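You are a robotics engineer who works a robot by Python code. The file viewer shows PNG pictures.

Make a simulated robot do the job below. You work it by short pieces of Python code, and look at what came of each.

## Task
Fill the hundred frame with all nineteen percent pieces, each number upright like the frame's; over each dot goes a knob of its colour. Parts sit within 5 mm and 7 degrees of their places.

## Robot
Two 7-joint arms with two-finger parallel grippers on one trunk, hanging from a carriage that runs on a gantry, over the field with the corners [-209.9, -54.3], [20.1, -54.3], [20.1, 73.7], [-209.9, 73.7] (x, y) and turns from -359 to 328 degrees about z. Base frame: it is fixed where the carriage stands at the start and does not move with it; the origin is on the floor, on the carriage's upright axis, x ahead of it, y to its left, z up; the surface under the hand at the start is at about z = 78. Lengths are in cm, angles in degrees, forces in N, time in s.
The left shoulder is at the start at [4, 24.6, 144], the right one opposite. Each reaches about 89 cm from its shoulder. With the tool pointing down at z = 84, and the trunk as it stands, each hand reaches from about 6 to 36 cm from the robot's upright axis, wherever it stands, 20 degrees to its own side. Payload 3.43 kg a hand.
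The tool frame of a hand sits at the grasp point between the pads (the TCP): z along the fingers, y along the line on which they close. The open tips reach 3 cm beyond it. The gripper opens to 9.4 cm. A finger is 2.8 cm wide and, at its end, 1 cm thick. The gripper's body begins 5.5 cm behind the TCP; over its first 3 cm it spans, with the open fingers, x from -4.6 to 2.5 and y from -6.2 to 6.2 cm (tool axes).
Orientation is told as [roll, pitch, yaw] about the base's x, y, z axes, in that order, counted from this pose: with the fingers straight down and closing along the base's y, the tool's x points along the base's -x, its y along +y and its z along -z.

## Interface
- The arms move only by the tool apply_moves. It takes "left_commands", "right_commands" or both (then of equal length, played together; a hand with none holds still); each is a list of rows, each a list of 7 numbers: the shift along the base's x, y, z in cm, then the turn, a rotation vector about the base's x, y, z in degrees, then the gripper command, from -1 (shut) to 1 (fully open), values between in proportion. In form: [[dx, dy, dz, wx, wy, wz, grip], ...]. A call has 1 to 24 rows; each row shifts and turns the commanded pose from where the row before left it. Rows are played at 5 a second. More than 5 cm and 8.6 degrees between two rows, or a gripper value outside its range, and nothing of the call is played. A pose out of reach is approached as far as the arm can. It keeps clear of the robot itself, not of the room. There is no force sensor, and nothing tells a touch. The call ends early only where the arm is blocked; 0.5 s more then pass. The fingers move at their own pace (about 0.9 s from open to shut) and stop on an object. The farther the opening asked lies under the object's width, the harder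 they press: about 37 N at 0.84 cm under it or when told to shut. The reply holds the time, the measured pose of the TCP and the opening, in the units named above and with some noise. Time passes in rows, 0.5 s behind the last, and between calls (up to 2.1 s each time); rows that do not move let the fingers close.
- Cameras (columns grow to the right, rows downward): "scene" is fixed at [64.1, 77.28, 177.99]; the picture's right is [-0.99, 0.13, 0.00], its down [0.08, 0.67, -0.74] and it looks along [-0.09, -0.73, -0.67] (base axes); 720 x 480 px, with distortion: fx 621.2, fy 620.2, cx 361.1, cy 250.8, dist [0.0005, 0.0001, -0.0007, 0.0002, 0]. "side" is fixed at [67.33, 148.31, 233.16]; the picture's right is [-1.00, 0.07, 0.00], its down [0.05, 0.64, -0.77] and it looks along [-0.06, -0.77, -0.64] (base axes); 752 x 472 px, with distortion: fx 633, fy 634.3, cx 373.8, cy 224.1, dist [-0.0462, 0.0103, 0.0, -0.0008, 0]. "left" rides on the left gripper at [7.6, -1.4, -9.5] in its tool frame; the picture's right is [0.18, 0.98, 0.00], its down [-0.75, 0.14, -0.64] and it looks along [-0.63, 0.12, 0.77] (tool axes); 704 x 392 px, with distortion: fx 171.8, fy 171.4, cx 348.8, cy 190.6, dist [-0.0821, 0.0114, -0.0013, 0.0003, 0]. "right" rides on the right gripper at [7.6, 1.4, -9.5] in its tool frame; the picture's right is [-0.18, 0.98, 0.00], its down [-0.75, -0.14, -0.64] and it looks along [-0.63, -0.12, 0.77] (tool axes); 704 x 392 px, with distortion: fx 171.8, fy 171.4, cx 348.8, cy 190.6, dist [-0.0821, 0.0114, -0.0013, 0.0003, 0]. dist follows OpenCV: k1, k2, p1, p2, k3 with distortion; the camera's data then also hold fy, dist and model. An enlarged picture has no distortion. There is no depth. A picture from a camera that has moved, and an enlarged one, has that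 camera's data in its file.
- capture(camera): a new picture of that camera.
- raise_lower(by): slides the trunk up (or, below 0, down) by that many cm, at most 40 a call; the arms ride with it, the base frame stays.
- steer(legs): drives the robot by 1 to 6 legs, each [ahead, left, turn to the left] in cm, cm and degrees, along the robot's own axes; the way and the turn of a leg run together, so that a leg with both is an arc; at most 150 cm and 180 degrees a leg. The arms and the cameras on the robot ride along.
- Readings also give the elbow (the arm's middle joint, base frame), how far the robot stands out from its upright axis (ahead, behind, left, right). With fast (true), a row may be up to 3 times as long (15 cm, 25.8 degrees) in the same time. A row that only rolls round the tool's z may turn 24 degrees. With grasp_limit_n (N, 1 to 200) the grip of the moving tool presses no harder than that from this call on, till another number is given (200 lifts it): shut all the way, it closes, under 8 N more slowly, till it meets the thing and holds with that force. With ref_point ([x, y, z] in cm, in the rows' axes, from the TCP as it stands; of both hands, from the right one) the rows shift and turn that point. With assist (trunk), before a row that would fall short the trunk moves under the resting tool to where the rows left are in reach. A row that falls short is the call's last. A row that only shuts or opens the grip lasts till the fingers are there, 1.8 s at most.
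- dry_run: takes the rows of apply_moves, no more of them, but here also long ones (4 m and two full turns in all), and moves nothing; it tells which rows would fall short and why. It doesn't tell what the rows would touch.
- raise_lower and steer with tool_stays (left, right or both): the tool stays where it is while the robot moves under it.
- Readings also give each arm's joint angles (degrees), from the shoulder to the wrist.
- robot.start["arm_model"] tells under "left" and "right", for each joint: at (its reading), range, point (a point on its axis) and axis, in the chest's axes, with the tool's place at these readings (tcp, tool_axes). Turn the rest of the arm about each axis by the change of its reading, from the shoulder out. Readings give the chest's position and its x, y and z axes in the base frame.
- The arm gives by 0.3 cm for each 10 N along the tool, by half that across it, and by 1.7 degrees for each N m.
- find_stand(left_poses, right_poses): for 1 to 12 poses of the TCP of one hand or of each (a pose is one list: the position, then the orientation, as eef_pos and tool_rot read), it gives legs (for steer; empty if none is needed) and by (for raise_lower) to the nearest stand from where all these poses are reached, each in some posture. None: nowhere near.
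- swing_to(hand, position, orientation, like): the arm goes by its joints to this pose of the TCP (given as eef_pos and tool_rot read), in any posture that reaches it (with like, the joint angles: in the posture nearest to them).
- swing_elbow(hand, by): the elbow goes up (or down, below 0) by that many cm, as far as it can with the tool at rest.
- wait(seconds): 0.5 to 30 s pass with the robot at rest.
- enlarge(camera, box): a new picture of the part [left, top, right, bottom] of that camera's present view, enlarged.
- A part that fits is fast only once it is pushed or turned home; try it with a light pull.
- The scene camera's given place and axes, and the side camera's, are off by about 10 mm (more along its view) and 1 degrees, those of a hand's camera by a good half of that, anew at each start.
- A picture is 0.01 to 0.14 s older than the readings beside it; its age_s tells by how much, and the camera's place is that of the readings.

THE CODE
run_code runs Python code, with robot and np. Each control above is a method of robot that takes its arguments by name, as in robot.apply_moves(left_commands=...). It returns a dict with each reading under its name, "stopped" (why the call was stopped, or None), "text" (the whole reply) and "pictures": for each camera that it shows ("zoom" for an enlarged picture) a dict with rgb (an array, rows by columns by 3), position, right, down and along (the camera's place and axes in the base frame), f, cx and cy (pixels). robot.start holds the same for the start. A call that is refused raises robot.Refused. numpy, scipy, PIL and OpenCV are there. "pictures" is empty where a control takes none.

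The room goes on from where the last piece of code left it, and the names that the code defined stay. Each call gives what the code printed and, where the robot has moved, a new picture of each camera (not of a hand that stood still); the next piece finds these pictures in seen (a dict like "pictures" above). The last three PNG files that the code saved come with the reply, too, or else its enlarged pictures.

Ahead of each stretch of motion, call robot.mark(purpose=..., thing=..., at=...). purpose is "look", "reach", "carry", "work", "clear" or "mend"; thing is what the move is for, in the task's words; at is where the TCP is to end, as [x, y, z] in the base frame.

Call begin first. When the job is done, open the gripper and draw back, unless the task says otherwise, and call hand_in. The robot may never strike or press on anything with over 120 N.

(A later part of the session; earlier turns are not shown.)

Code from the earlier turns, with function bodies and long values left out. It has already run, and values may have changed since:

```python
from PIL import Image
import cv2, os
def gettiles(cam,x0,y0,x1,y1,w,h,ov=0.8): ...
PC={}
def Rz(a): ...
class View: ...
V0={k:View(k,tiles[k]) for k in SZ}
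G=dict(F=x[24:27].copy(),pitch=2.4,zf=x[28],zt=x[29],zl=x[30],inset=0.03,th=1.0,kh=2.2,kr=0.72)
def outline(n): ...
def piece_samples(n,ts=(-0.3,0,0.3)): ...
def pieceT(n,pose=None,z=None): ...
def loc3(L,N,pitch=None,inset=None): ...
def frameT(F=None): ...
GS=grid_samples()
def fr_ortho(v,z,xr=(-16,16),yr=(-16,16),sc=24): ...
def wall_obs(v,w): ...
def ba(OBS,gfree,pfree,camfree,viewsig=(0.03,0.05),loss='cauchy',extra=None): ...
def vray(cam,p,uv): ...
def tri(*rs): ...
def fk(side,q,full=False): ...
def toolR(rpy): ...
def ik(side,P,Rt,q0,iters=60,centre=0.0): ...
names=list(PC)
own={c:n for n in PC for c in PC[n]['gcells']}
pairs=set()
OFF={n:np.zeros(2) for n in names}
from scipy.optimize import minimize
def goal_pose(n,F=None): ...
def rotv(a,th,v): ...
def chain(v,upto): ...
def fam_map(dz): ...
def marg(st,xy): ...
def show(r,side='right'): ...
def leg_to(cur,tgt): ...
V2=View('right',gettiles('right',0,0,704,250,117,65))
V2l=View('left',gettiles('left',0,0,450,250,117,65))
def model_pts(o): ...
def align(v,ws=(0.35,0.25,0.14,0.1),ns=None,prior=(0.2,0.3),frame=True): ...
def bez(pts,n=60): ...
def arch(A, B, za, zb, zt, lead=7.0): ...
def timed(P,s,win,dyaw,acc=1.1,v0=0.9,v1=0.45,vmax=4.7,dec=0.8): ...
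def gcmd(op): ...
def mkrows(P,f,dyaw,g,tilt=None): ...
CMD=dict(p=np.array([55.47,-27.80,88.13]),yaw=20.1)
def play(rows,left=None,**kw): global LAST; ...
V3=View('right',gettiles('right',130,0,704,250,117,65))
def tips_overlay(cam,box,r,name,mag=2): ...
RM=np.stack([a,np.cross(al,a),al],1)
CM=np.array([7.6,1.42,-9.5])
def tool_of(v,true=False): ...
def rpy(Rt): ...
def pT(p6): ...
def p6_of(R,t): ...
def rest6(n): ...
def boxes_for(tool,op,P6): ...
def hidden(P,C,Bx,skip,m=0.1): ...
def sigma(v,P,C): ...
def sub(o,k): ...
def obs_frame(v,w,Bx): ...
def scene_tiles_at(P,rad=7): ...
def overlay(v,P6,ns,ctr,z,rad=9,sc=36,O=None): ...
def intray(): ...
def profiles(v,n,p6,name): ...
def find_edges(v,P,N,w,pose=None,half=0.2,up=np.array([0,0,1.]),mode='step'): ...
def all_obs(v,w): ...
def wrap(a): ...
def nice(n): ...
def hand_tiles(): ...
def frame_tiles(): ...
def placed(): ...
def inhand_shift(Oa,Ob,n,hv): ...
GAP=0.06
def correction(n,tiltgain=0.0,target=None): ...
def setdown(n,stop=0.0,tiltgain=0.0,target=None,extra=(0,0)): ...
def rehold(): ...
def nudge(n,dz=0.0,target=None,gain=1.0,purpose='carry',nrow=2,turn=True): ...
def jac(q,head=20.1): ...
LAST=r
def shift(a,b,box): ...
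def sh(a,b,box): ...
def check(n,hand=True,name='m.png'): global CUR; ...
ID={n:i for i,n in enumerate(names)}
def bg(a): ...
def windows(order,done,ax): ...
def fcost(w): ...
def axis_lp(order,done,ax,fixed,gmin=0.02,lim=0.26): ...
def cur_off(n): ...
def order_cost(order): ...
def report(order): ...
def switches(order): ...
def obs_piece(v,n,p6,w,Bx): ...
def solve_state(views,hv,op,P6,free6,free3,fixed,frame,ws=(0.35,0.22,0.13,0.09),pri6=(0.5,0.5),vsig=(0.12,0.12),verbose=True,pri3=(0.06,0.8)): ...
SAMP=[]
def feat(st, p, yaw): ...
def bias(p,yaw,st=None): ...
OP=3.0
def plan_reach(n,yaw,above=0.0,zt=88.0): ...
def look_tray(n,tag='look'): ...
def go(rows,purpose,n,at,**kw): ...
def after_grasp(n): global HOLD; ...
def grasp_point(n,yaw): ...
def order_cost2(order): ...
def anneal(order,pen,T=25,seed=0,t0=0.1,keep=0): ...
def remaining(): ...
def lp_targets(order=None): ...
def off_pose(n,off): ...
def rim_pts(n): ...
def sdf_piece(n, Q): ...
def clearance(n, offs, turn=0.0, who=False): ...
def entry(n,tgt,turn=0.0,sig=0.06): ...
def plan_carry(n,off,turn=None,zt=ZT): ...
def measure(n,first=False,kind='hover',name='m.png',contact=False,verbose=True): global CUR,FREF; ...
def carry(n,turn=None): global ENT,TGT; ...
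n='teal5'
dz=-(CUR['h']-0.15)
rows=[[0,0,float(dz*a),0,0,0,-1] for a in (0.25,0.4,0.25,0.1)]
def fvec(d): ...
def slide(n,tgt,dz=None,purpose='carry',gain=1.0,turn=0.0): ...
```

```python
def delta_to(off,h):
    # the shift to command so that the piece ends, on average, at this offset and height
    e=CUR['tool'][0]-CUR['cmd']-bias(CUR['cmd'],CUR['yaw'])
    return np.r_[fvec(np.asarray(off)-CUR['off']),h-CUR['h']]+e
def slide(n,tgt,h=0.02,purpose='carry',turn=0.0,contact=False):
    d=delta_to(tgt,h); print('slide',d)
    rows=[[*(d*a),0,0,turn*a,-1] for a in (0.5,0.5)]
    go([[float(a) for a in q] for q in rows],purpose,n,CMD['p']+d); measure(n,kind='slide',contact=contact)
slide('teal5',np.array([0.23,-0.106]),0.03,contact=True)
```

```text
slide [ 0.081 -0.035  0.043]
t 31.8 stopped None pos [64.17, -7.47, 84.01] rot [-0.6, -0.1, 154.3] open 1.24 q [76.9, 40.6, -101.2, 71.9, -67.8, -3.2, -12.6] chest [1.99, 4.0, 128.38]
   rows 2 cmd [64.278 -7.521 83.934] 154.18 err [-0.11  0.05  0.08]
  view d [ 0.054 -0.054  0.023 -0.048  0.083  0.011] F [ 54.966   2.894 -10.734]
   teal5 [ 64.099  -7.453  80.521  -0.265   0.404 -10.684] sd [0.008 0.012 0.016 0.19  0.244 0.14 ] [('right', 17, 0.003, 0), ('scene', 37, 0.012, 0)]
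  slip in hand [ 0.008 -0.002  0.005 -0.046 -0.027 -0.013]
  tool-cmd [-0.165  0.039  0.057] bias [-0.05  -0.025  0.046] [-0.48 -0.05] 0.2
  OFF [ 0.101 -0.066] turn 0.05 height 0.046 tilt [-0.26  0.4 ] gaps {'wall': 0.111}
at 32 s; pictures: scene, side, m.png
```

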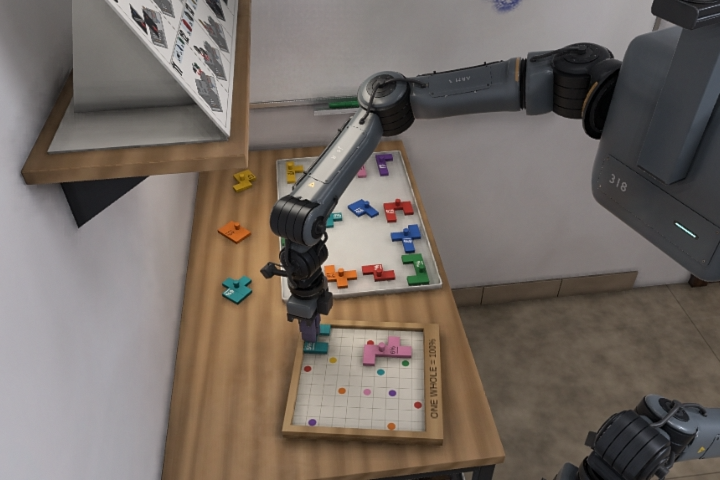

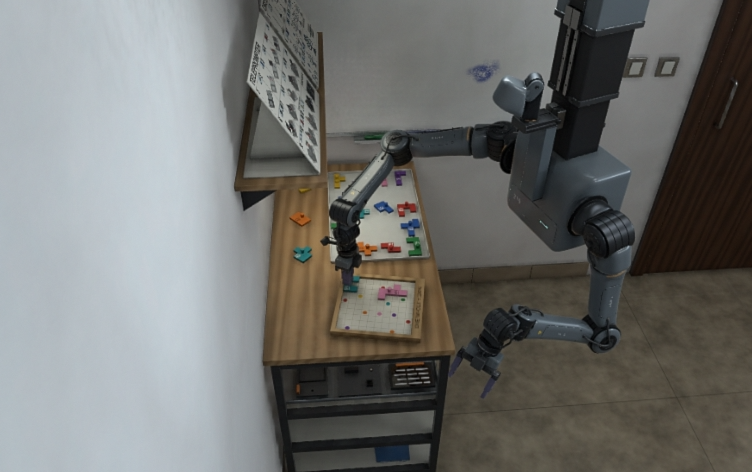

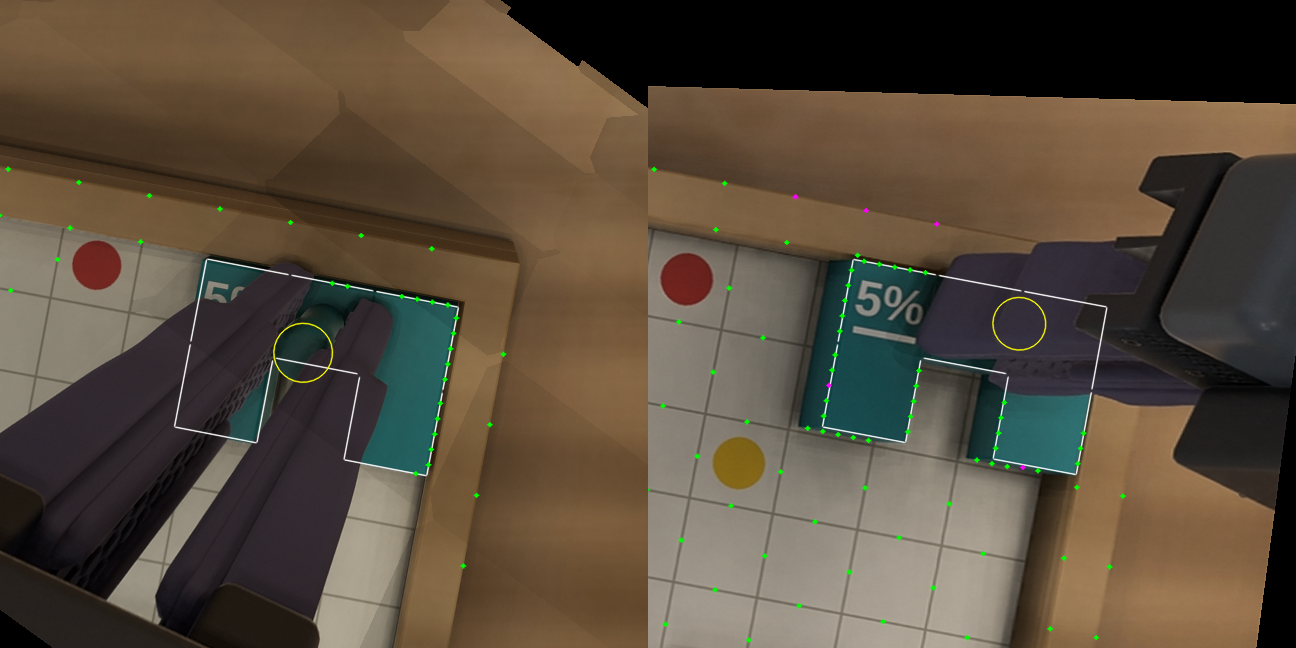

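```python
def strip(v,z,xr,yr,sc=200,gain=1.6):
    o=np.clip(fr_ortho(v,z,xr,yr,sc)*gain,0,255).astype(np.uint8).copy()
    for a in (12.0,12.1,12.2):
        for sg in (1,-1):
            if xr[0]<sg*a<xr[1] and xr[1]-xr[0]<2.1: y=int((xr[1]-sg*a)*sc); cv2.line(o,(0,y),(25,y),(0,255,255),1)
            if yr[0]<sg*a<yr[1] and yr[1]-yr[0]<2.1: x=int((yr[1]-sg*a)*sc); cv2.line(o,(x,0),(x,25),(0,255,255),1)
    return o
hv,sv=CUR['hv'],CUR['sv']; zt_=G['zf']+1.0
for v in (hv,sv,V0['side'],V0['left'],V2l):
    C=v.pose()[1]; print(v.cam,np.r_[(C[:2]-G['F'][:2])@Rz(G['F'][2])[:2,:2],C[2]-zt_])
r1=np.hstack([strip(hv,zt_,(11.3,13),(-13,-9.5))[:330,:700],strip(sv,zt_,(11.3,13),(-6.5,-3))[:330,:700]])
r2=np.hstack([strip(hv,zt_,(11.3,13),(-5.8,-2.3))[:330,:700],strip(V0['scene'],zt_,(-13,-11.3),(-6.5,-3))[:330,:700]])
r3=np.hstack([strip(V0['scene'],zt_,(11.3,13),(9.5,13))[:330,:700],strip(V0['scene'],zt_,(-13,-11.3),(9.5,13))[:330,:700]])
Image.fromarray(np.vstack([r1,r2,r3])).save('a.png')
Image.fromarray(np.hstack([strip(hv,zt_,(5,9),(-13,-11.3))[:790,:330],strip(sv,zt_,(3,7),(-13,-11.3))[:790,:330],strip(V2l,zt_,(-13,-9),(11.3,13))[:790,:330],strip(V2l,zt_,(-13,-9),(-13,-11.3))[:790,:330]])).save('b.png')
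```

```text
right [ 17.605 -11.671  12.763]
scene [-5.373 73.696 97.555]
side [-14.692 144.39  152.877]
left [-21.223 -14.07   33.882]
left [-21.648   1.429  17.908]
at 32 s; pictures: a.png, b.png
```

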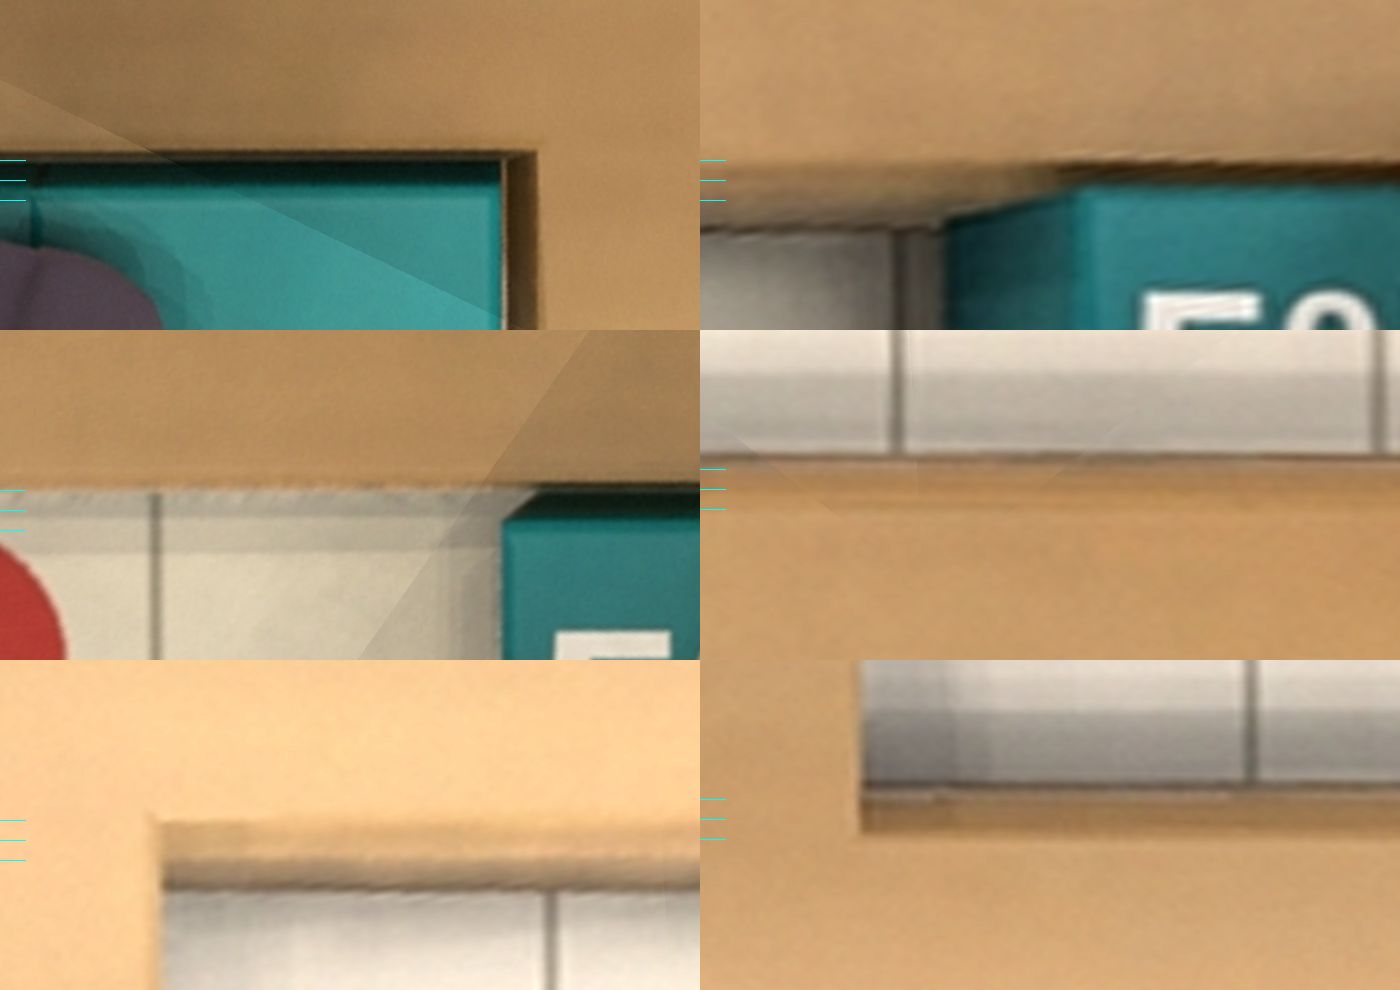

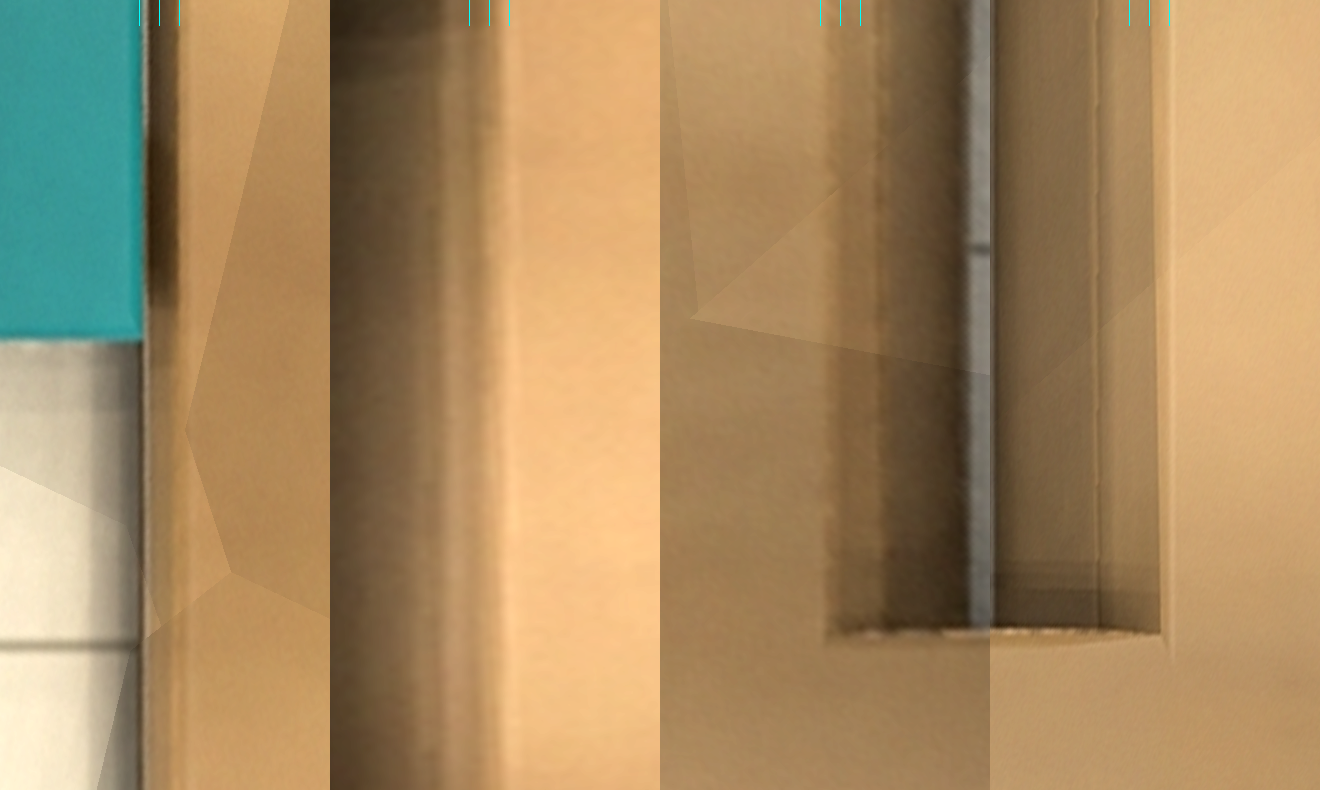

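```python
def release(n,op=2.7):
    robot.mark(purpose='clear',thing=nice(n),at=[round(float(a),2) for a in CMD['p']])
    play([[0,0,0,0,0,0,gcmd(op)]]); PC[n]['held']=False; PC[n]['placed']=True; PC[n]['pose']=CUR['p6'][[0,1,5]].copy()
    measure(n,kind='again')
HW=12.068; WG=HW-12+0.03
src=clearance
def clearance(n,offs,turn=0.0,who=False):
    offs=np.atleast_2d(offs); r,c=PC[n]['goal']; ctr=np.array([4.5-r,4.5-c])*2.4+offs; Rn=Rz(turn)[:2,:2]
    Q=ctr[:,None]+(rim_pts(n)@Rn.T)[None]; D={'far':HW-Q[...,0].max(1),'near':HW+Q[...,0].min(1),'left':HW-Q[...,1].max(1),'right':HW+Q[...,1].min(1)}
    for m in placed():
        if m==n or min(max(abs(a[0]-b[0]),abs(a[1]-b[1])) for a in PC[n]['gcells'] for b in PC[m]['gcells'])>1: continue
        rm,cm=PC[m]['goal']; cm_=np.array([4.5-rm,4.5-cm])*2.4+cur_off(m); Rm=Rz(wrap(PC[m]['pose'][2]-G['F'][2]))[:2,:2]
        Qm=cm_+rim_pts(m)@Rm.T
        D[m]=np.minimum(sdf_piece(m,(Q-cm_)@Rm).min(1),sdf_piece(n,(Qm[None]-ctr[:,None])@Rn).min(1))
    if who: return {k:round(float(v[0]),3) for k,v in D.items() if v[0]<1}
    return np.min(list(D.values()),0)
SAMP=SAMP[:-1]  # that step was against the wall
release('teal5')
# the pieces' lower edges, seen from low down
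def side_view(v,n,nn,name=None,sc=200):
    R,t=pieceT(n); E=[(c,q) for c,q,rc in outline(n) if (q==nn).all()]; C=v.pose()[1]
    c,q=max(E,key=lambda e:(e[0]+0.5*e[1])@nn); tt=np.array([-q[1],q[0]])
    a=np.arange(-1.6,1.6,1/sc); z=np.arange(0.3,-1.3,-1/sc); A,Zz=np.meshgrid(a,z)
    P=np.concatenate([(c*2.4+q*1.17)+A[...,None]*tt,Zz[...,None]],-1)@R.T+t
    return np.clip(v.sample(v.nproj(P))[0]*1.8,0,255).astype(np.uint8)
ims=[side_view(V2,'blue4',np.array([0,1.])),side_view(V2,'red5',np.array([0,-1.])),side_view(V3,'red4',np.array([1.,0])),side_view(V2,'teal4',np.array([-1.,0]))]
Image.fromarray(np.vstack([np.hstack(ims[:2]),np.hstack(ims[2:])])).save('a.png')
```

```text
t 32.7 stopped None pos [64.3, -7.42, 83.95] rot [-0.6, -0.1, 154.3] open 2.73 q [76.9, 40.6, -101.2, 71.6, -67.7, -3.1, -12.8] chest [2.02, 3.98, 128.37]
   rows 1 cmd [64.278 -7.521 83.934] 154.18 err [0.02 0.1  0.02]
  view d [-0.002 -0.08   0.009 -0.033  0.054  0.058] F [ 54.966   2.894 -10.736]
   teal5 [ 64.075  -7.447  80.457   0.098   0.313 -10.693] sd [0.007 0.011 0.016 0.152 0.244 0.14 ] [('right', 18, 0.004, 0), ('scene', 41, 0.007, 6)]
  tool-cmd [-0.05  -0.017  0.049] bias [-0.042 -0.031  0.033] [-0.51 -0.16] 0.13
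  OFF [ 0.076 -0.063] turn 0.04 height -0.019 tilt [0.1  0.31] gaps {'far': 0.019, 'right': 0.032}
at 33 s; pictures: scene, right, side, m.png, a.png
```

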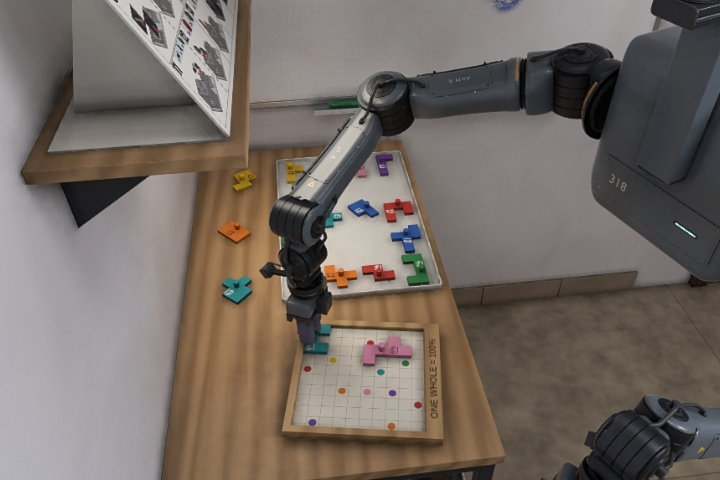

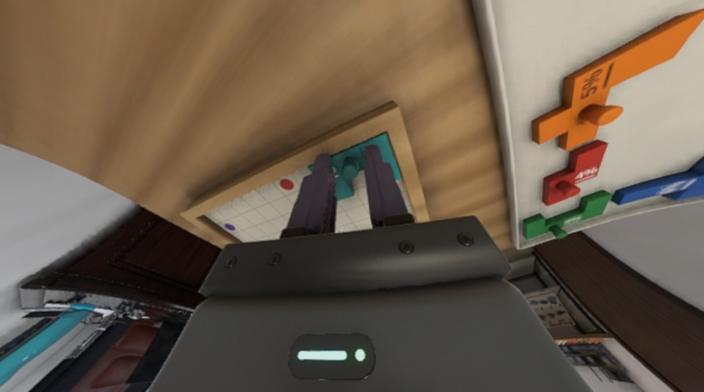

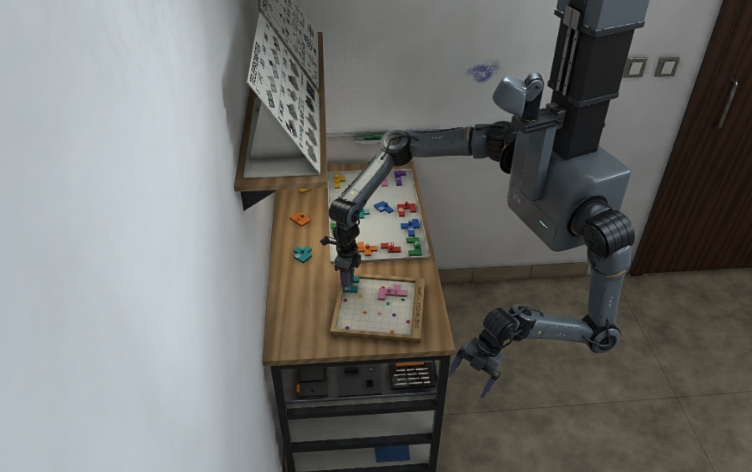

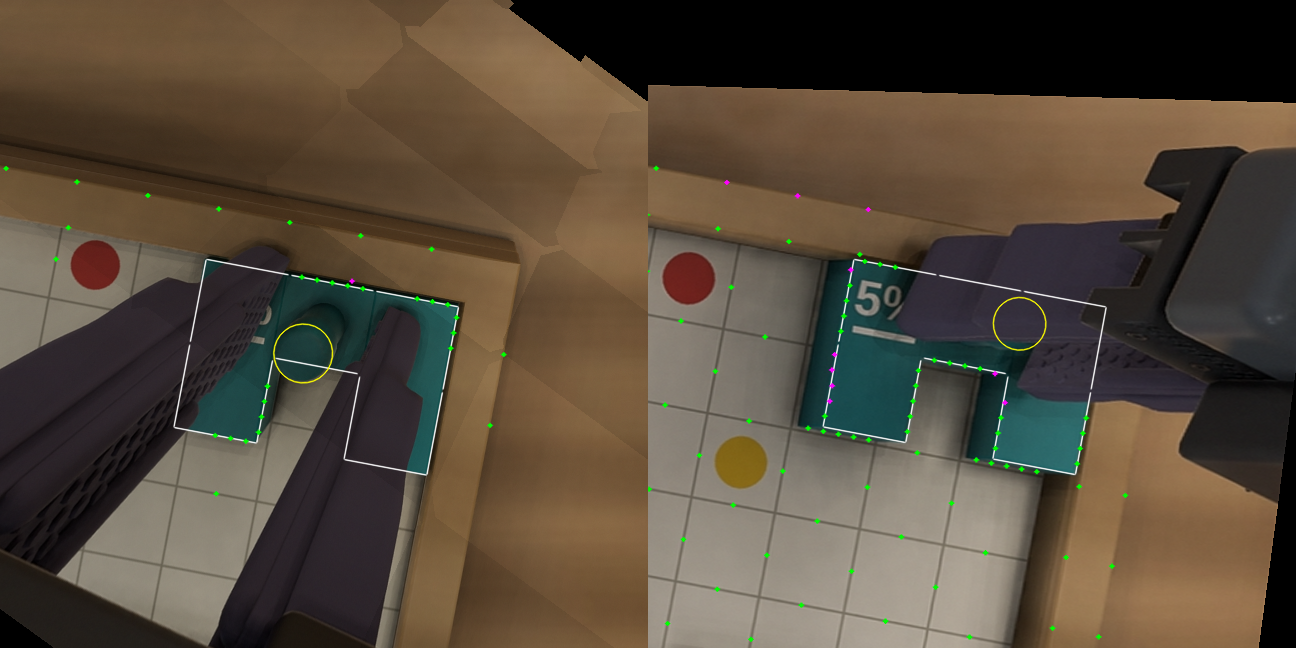

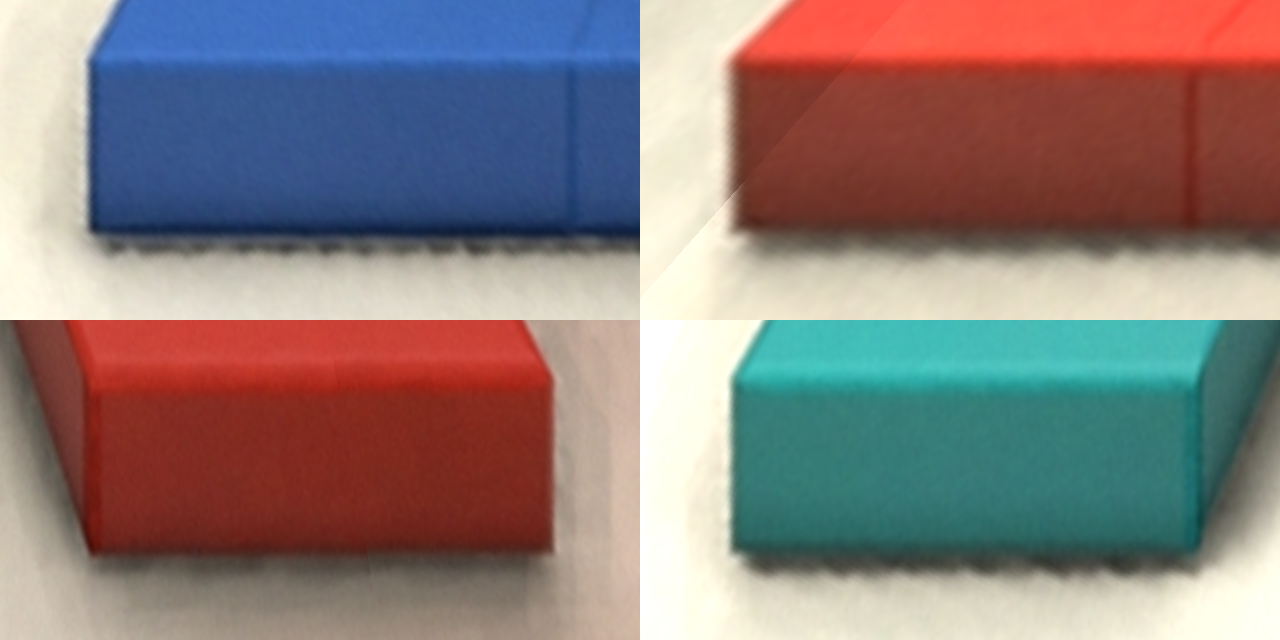

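```python
for ax in (0,1):
    pp=[q for q in pairs if q[2]==ax]
    def gaps(x):
        d=dict(zip(names,x)); return np.array([d.get(b,0)-d.get(a,0)+(WG-0.0 if 'W' in a+b else GAP) for a,b,_ in pp])
    s=minimize(lambda x:(np.exp(-gaps(x)/0.02)*np.array([0.3 if 'W' in a+b else 1 for a,b,_ in pp])).sum()*100,np.zeros(19),method='BFGS')
    for n,vv in zip(names,s.x): OFF[n][ax]=vv
    print(ax,np.sort(gaps(s.x)).round(3))
PA={ax:[(ID[a],ID[b],WG if 'W' in a+b else GAP) for a,b,x_ in pairs if x_==ax] for ax in (0,1)}
BP=[0.04,0.08,0.12,0.16,0.2,0.25,0.32]
def fcost(w): return np.exp(-w/0.07)*2
SEG=[((fcost(b)-fcost(a))/(b-a),a) for a,b in zip(BP[:-1],BP[1:])]
def bg(a): return WG+0.04 if a[0]=='W' else GAP   # the wall's chamfer helps a little
CACHE={}
def order_cost2(order):
    full=placed()+order; c=order_cost(order); i=full.index
    if i('yellow6')>max(i('red6'),i('green6')): c+=0.45
    return c
o0=remaining(); print(order_cost2(o0),{n:cur_off(n) for n in placed()})
bs=[anneal(o0,0.15,40,seed=s_) for s_ in (1,2)]
for b in bs: print(b[0],switches(b[1]),order_cost2(b[1])); report(b[1])
```

```text
0 [0.042 0.044 0.045 0.048 0.048 0.049 0.065 0.069 0.07  0.072 0.073 0.073 0.073 0.074 0.075 0.077 0.077 0.077 0.078 0.081 0.083 0.083 0.084 0.085 0.085 0.086
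 0.086 0.087 0.089 0.089 0.089 0.092 0.093 0.095 0.095 0.097 0.104 0.107 0.109]
1 [0.04  0.042 0.045 0.054 0.056 0.056 0.057 0.057 0.059 0.06  0.06  0.061 0.063 0.069 0.071 0.072 0.072 0.073 0.074 0.075 0.075 0.075 0.076 0.077 0.079 0.079
 0.08  0.081 0.085 0.086 0.086 0.087 0.089 0.089 0.09  0.09  0.093 0.094 0.094 0.098 0.099 0.1   0.109]
2.7594653725939606 {'pink6': array([ 0.016, -0.029]), 'teal5': array([ 0.076, -0.063])}
2.6745631511675985 2 2.3745631511675986
   red6 [ 0.078 -0.103] [9.0, 9.0]
   green5 [-0.078 -0.029] [0.21, 9.0]
   teal4 [ 0.016 -0.069] [0.21, 9.0]
   blue5 [-0.078 -0.069] [0.21, 9.0]
   red5 [-0.078 -0.069] [9.0, 0.27]
   purple5 [0.078 0.078] [9.0, 9.0]
   purple6 [-0.118 -0.109] [9.0, 9.0]
   teal6 [ 0.078 -0.002] [9.0, 0.3]
   yellow6 [ 0.116 -0.063] [9.0, 0.12]
   orange6 [-0.118  0.053] [9.0, 0.31]
   yellow5 [-0.029 -0.078] [0.21, 0.17]
   orange5 [ 0.118 -0.002] [9.0, 0.22]
   red4 [-0.024 -0.063] [9.0, 0.17]
   green6 [-0.024 -0.023] [0.22, 0.12]
   pink5 [-0.118 -0.002] [0.36, 9.0]
   blue6 [0.    0.044] [0.32, 0.2]
   blue4 [ 0.042 -0.042] [0.22, 0.12]
2.6745631511675985 2 2.3745631511675986
   purple5 [0.078 0.078] [9.0, 9.0]
   green5 [-0.078 -0.029] [0.21, 9.0]
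   teal4 [ 0.016 -0.069] [0.21, 9.0]
   blue5 [-0.078 -0.069] [0.21, 9.0]
   red5 [-0.078 -0.069] [9.0, 0.27]
   red6 [ 0.078 -0.103] [9.0, 9.0]
   yellow6 [ 0.116 -0.063] [9.0, 0.12]
   teal6 [ 0.078 -0.002] [9.0, 0.3]
   yellow5 [-0.029 -0.078] [0.21, 0.17]
   purple6 [-0.118 -0.109] [9.0, 9.0]
   orange6 [-0.118  0.053] [9.0, 0.31]
   orange5 [ 0.118 -0.002] [9.0, 0.22]
   red4 [-0.024 -0.063] [9.0, 0.17]
   green6 [-0.024 -0.023] [0.22, 0.12]
   blue4 [ 0.042 -0.042] [0.22, 0.12]
   pink5 [-0.118 -0.002] [0.36, 9.0]
   blue6 [0.    0.044] [0.32, 0.2]
at 33 s; pictures: none, as the robot has not moved
```

```python
def view_score(n,yaw):
    gp=goal_pose(n); p6=np.r_[gp[:2],G['zf']+G['th']+1.2,0,0,gp[2]]; Rt=toolR([0,0,yaw]); t=p6[:3]+[0,0,3.4]
    P6={m:rest6(m) for m in placed()}; P6[n]=p6; Bx=boxes_for((t,Rt),1.3,P6); R,tp=pT(p6)
    L,N,K=piece_samples(n,(-0.3,0,0.3)); Pl,Nl=loc3(L,N); sets=[(True,Pl@R.T+tp,Nl@R.T,n)]
    for m in placed():
        Rm,tm=pieceT(m); L,N,K=PC[m]['S']; Pl,Nl=loc3(L,N); sets.append((False,Pl@Rm.T+tm,Nl@Rm.T,m))
    L,N,RC=GS; k=np.array([not any(PC[own[c]].get('placed') for c in rc) for rc in RC]); Rf,tf=frameT(); Pl,Nl=loc3(L[k],N[k],None,0)
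    sets.append((False,Pl@Rf.T+tf+[0,0,G['zf']],Nl@Rf.T,'grid'))
    H=np.diag(1/np.r_[[0.1]*3,[0.002]*3,[0.2]*3,0.007,0.007,0.05]**2); Ch=t+Rt@CM; Rc=Rt@RM
    for cam,C in (('right',Ch),('scene',V0['scene'].pose()[1])):
        for heldp,P,Nw,tag in sets:
            if len(P)==0 or (cam=='scene' and not heldp): continue
            ok=~hidden(P,C,Bx,(tag,'s') if cam=='right' else (tag,),0.2)
            if cam=='right':
                q=(P-C)@Rc; ok&=(q[:,2]>1)&(abs(q[:,0]/q[:,2])<1.5)&(q[:,1]/q[:,2]>-1.15)&(q[:,1]/q[:,2]<0.28)
            P,Nw=P[ok],Nw[ok]
            if len(P)==0: continue
            d=P-C; m_=Nw-np.array([0,0,1.])*((d*Nw).sum(1)/d[:,2])[:,None]; J=np.zeros((len(P),12))
            if heldp: J[:,6:9]=m_; J[:,9:]=np.cross(P-tp,m_)
            if cam=='right': J[:,:3]=-m_; J[:,3:6]=-np.cross(d,m_)
            sg=(0.004+0.0003*(d*d).sum(1)/-d[:,2]) if cam=='right' else np.full(len(P),0.022); J/=sg[:,None]; H+=0.35*J.T@J
    Cv=np.linalg.inv(H)[6:,6:]; Q=np.c_[rim_pts(n),np.full(len(rim_pts(n)),-1.)]@R.T; var=0
    for e in np.eye(3)[:2]:
        J=np.c_[np.tile(e,(len(Q),1)),np.cross(Q,e)]; var=max(var,np.einsum('ij,jk,ik->i',J,Cv,J).max())
    return np.sqrt(var)
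def j7c(xy,stand):
    ch=np.array([stand[0],stand[1],128.]); l=Rz(-stand[2])@(np.r_[xy,84.]-ch)
    q,e,pt=ik('right',l,toolR([0,0,100]),np.array([75,50,-100,85,-68,-5,30.]),40,0.3); return q[6]+100+stand[2],e
STP=np.array([2,4,20.])
def choose_yaw(n,turn=None,allowed=None,verbose=True):
    dy=wrap(G['F'][2]-PC[n]['pose'][2]) if turn is None else turn
    c1,_=j7c(PC[n]['pose'][:2],STP); c2,_=j7c(goal_pose(n)[:2],STP); out=[]
    for yp in range(0,330,15):
        yk=yp-dy
        if abs(c2-yp)>145 or abs(c1-yk)>145: continue
        if allowed and not allowed(yk,yp): continue
        s=view_score(n,yp); out.append((s+0.00006*max(0,abs(yk-CMD['yaw'])-30),round(yk),yp,round(s,3)))
    if verbose: print('c',round(c1),round(c2),[o[1:] for o in out])
    return min(out)[1]
def level_tilt():
    # the turn (base axes) that sets the tool upright
    z=CUR['tool'][1][:,2]; return np.degrees(np.cross(z,[0,0,-1.]))[:2]
def fetch(n,yaw=None,tilt=None,zt=88.0):
    yaw=choose_yaw(n) if yaw is None else yaw
    rows,B=plan_reach(n,yaw,zt=zt)
    if tilt is not None:
        for q in rows[1:2]: q[3]+=float(tilt[0]); q[4]+=float(tilt[1])
    rows[0][6]=gcmd(LAST['right_opening']) if abs(LAST['right_opening']-OP)<0.35 else rows[0][6]
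    g=rows[0][6]
    for q in rows: q[6]=g
    rows.append([0,0,0,0,0,0,-1]); print('yaw',yaw,'rows',len(rows))
    go(rows,'reach',n,B); after_grasp(n)
ORDER=['teal5','green5','teal4','blue5','red5','purple5','red4','green6','blue6','orange5','pink5','teal6','blue4','yellow5','yellow6','red6','orange6','purple6']
print(order_cost2(remaining())); report(remaining())
print(level_tilt(), choose_yaw('green5'))
```

```text
2.7594653725939606
   green5 [-0.078 -0.029] [0.21, 9.0]
   teal4 [ 0.016 -0.069] [0.21, 9.0]
   blue5 [-0.078 -0.069] [0.21, 9.0]
   red5 [-0.078 -0.069] [9.0, 0.27]
   purple5 [0.078 0.078] [9.0, 9.0]
   red4 [ 0.002 -0.029] [9.0, 0.17]
   green6 [-0.024 -0.063] [9.0, 9.0]
   blue6 [0.    0.078] [9.0, 9.0]
   orange5 [-0.002 -0.063] [9.0, 0.26]
   pink5 [0.038 0.029] [9.0, 0.26]
   teal6 [0.033 0.023] [0.2, 0.26]
   blue4 [ 0.042 -0.063] [0.19, 0.12]
   yellow5 [-0.029 -0.058] [0.2, 0.17]
   yellow6 [-0.002 -0.063] [0.22, 0.12]
   red6 [ 0.05  -0.023] [0.2, 0.12]
   orange6 [-0.037  0.078] [0.2, 9.0]
   purple6 [-0.025  0.044] [0.24, 0.27]
c 110 179 [(145, 45, np.float64(0.018)), (160, 60, np.float64(0.016)), (175, 75, np.float64(0.014)), (190, 90, np.float64(0.016)), (205, 105, np.float64(0.016)), (220, 120, np.float64(0.015)), (235, 135, np.float64(0.014)), (250, 150, np.float64(0.013))]
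[-0.528  0.075] 175
at 33 s; pictures: none, as the robot has not moved
```

```python
fetch('green5',175,tilt=(-0.47,0.1))
```

```text
yaw 175 rows 13
t 37.0 stopped None pos [63.39, -37.54, 82.89] rot [-0.2, 0.2, 174.9] open 0.01 q [76.9, 68.5, -108.7, 67.4, -59.2, 7.0, -63.1] chest [1.91, 4.03, 128.06]
   rows 13 cmd [ 63.273 -37.617  82.862] 175.0 err [0.12 0.08 0.03]
  view d [-0.031 -0.089 -0.034 -0.03  -0.037 -0.001] F [ 54.966   2.894 -10.736]
   green5 [ 63.384 -37.745  79.506  -0.008  -0.006  90.704] sd [0.017 0.021 0.099 0.25  0.25  0.385] [('right', 8, 0.005, 2), ('scene', 2, 0.027, 1)]
  moved by grasp [ 0.138 -0.153  0.01  -0.008 -0.006  1.336] in hand [0.193 0.097 3.453] 
  tool-cmd [-0.093 -0.024  0.097] [-0.191  0.317] -0.11 ref pts 121
at 37 s; pictures: scene, right, side, g.png
```

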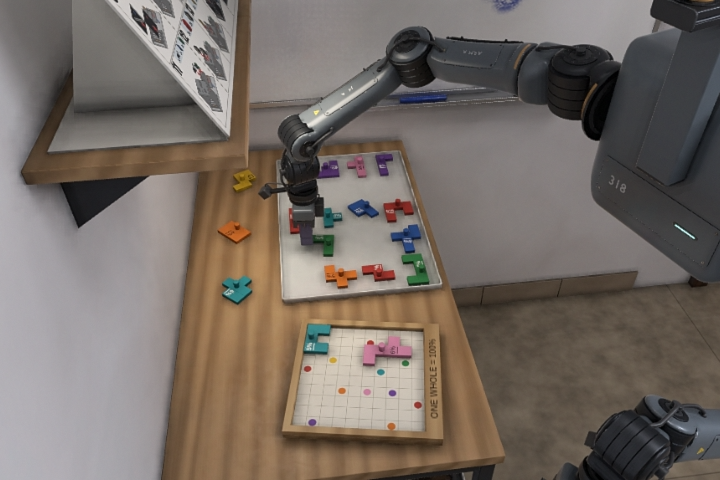

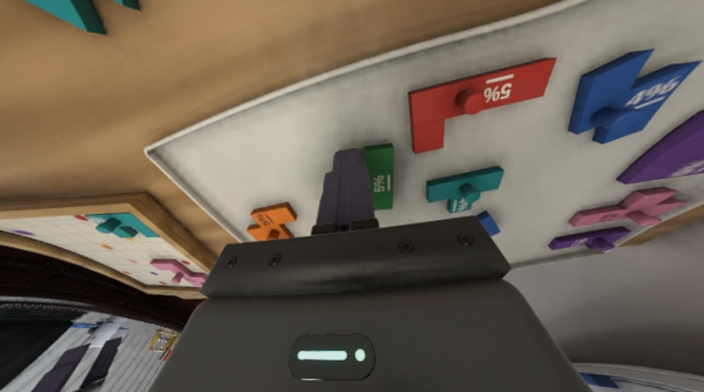

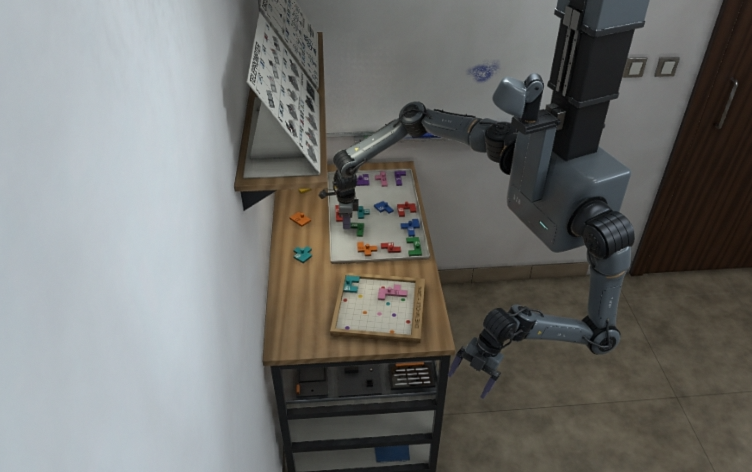

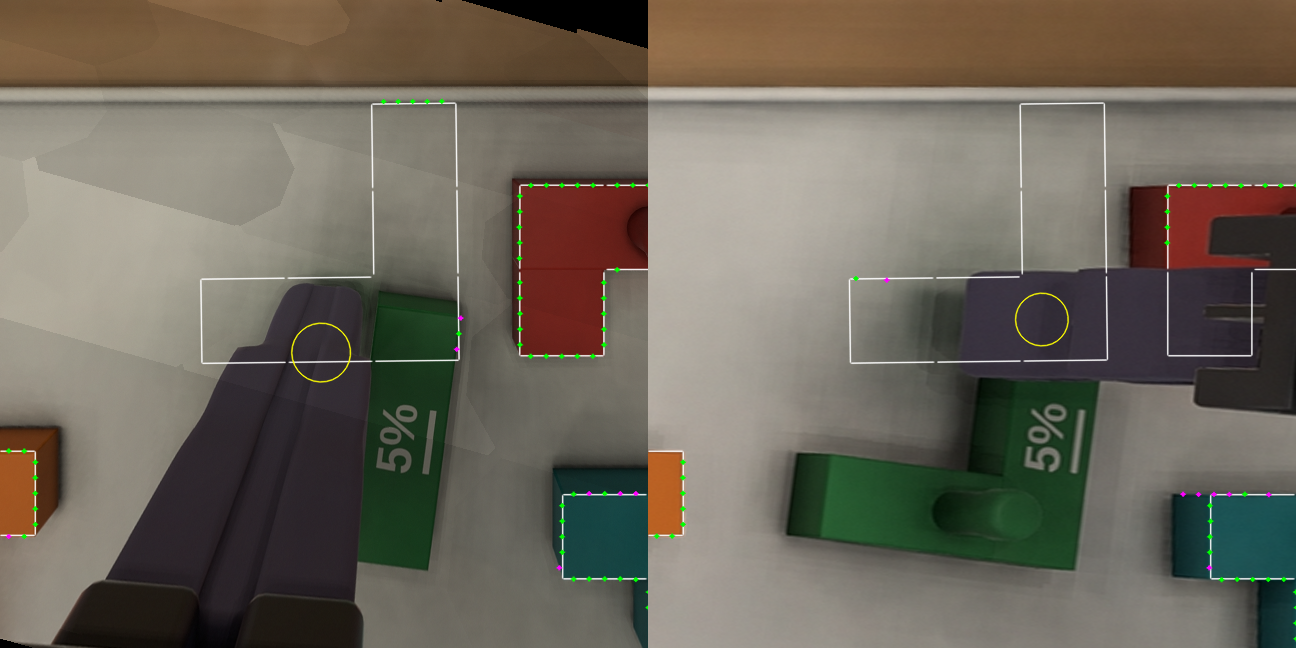

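```python
SAMP=SAMP[:-1]; n='green5'; PC[n]['held']=False
PC[n]['pose']=np.array([57.95,-37.75,83.])
hv=View('right',gettiles('right',160,10,560,235,117,65)); sv=View('scene',gettiles('scene',275,190,400,300,120,80))
oth=[m for m in intray() if m!=n]; P6={m:rest6(m) for m in oth+[n]}
P6,O=solve_state([hv,sv],hv,0.0,P6,[n],[],oth,False,ws=(0.5,0.35,0.2,0.12,0.09),pri6=(0.5,0.1))
PC[n]['pose']=P6[n][[0,1,5]].copy()
print([(o['n'],o['v'].cam,len(o['r']),round(float(np.median(abs(o['r']))),3)) for o in O])
Image.fromarray(np.hstack([overlay(v,P6,P6,P6[n],P6[n][2],O=O) for v in (hv,sv)])).save('g.png')
A=np.array([64.278,-7.521,83.934]);B=np.array([63.273,-37.617,82.862])
P,s,win=arch(A,B,85.8,85.0,88.); Pp,f=timed(P,s,win,20.,v1=0.4,dec=0.8); print((Pp-B).round(2))
def lagged(Pp,tau=0.25):
    T=np.arange(0,(len(Pp)+8)*0.2,0.01); U=np.c_[[np.interp(T,np.arange(len(Pp))*0.2,Pp[:,i]) for i in range(3)]].T; Y=U.copy()
    for i in range(1,len(T)): Y[i]=Y[i-1]+(U[i]-Y[i-1])*0.01/tau
    return Y
for tau in (0.1,0.15,0.25):
    Y=lagged(Pp,tau); i=np.where(Y[:,2]-B[2]>1.25)[0][-1]; print(tau,(Y[i]-B).round(2))
```

```text
view d [-0.03  -0.091 -0.035 -0.028 -0.034 -0.004] F [ 54.966   2.894 -10.736]
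   green5 [ 57.998 -37.864  78.807  -0.048   0.024  82.348] sd [0.008 0.035 0.031 0.087 0.094 0.168] [('right', 3, 0.003, 0), ('scene', 45, 0.009, 0)]
[('green5', 'right', 3, 0.003), ('red5', 'right', 55, 0.004), ('orange5', 'right', 31, 0.008), ('teal4', 'right', 35, 0.015), ('green5', 'scene', 45, 0.009), ('red5', 'scene', 24, 0.003), ('orange5', 'scene', 56, 0.009), ('teal4', 'scene', 39, 0.011), ('red4', 'scene', 50, 0.011), ('blue5', 'scene', 44, 0.016), ('blue6', 'scene', 14, 0.015), ('red6', 'scene', 39, 0.015)]
[[ 1.01 30.1   1.07]
 [ 1.01 30.1   2.49]
 [ 0.96 28.89  4.38]
 [ 0.85 25.5   5.06]
 [ 0.7  21.1   5.14]
 [ 0.55 16.55  5.14]
 [ 0.4  11.99  5.14]
 [ 0.25  7.58  5.14]
 [ 0.13  3.87  4.94]
 [ 0.04  1.07  4.02]
 [ 0.    0.    2.19]
 [ 0.    0.    0.72]
 [ 0.    0.    0.  ]]
0.1 [0.   0.06 1.25]
0.15 [0.01 0.17 1.3 ]
0.25 [0.02 0.51 1.26]
at 37 s; pictures: g.png
```

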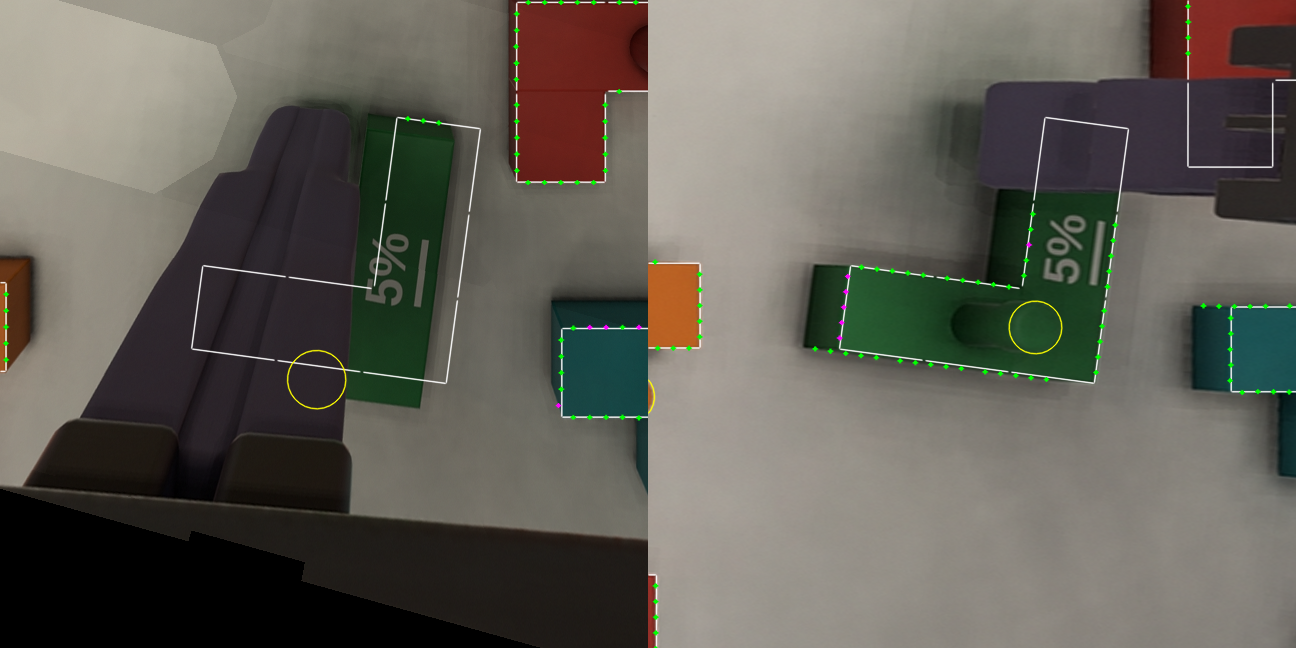

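```python
n='green5'; PC[n]['pose']=np.array([58.04,-37.06,82.35]); P6={m:rest6(m) for m in oth+[n]}
P6,O=solve_state([hv,sv],hv,0.0,P6,[],[n],oth,False,ws=(0.19,0.12,0.09),pri3=(0.3,2)); PC[n]['pose']=P6[n][[0,1,5]].copy(); print(PC[n]['pose'],[(o['v'].cam,len(o['r']),np.median(abs(o['r']))) for o in O if o['n']==n])
B=grasp_point(n,175.); A=CMD['p']; d=B-A; g=gcmd(3.2)
W=np.array([A,A+[0,0,0.9],A+[d[0]*.15,d[1]*.15,1.9],A+[d[0]*.5,d[1]*.5,2.3],A+[d[0]*.85,d[1]*.85,2.3],B+[0,0,2.1],B+[0,0,1.7],B+[0,0,1.0],B+[0,0,0.35],B])
rows=[[*map(float,q),0,0,0,g] for q in np.diff(W,axis=0)]
go(rows,'mend',n,B); t=look_tray(n); print('knob from the tool',PC[n]['pose'][:2]-t[:2])
tips_overlay('right',[290,120,407,185],LAST,'a.png')
```

```text
view d [-0.032 -0.084 -0.031 -0.041 -0.052 -0.01 ] F [ 54.966   2.894 -10.736]
[ 58.035 -37.065  82.467] [('right', 18, np.float64(0.011114456229994739)), ('scene', 45, np.float64(0.008335941591447809))]
t 39.2 stopped None pos [58.1, -37.09, 82.92] rot [-0.2, 0.2, 174.9] open 3.21 q [75.8, 76.8, -107.6, 82.1, -58.1, 1.0, -58.7] chest [1.91, 4.03, 128.06]
   rows 9 cmd [ 58.067 -37.092  82.859] 175.0 err [0.03 0.   0.06]
  view d [ 0.066 -0.158 -0.011 -0.097 -0.082 -0.106] F [ 54.966   2.894 -10.736]
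  tool-cmd [-0.04   0.023  0.064] [-0.168  0.306] -0.14 n 172 0.006209419201129272
knob from the tool [0.008 0.004]
at 39 s; pictures: scene, right, side, g.png, a.png
```

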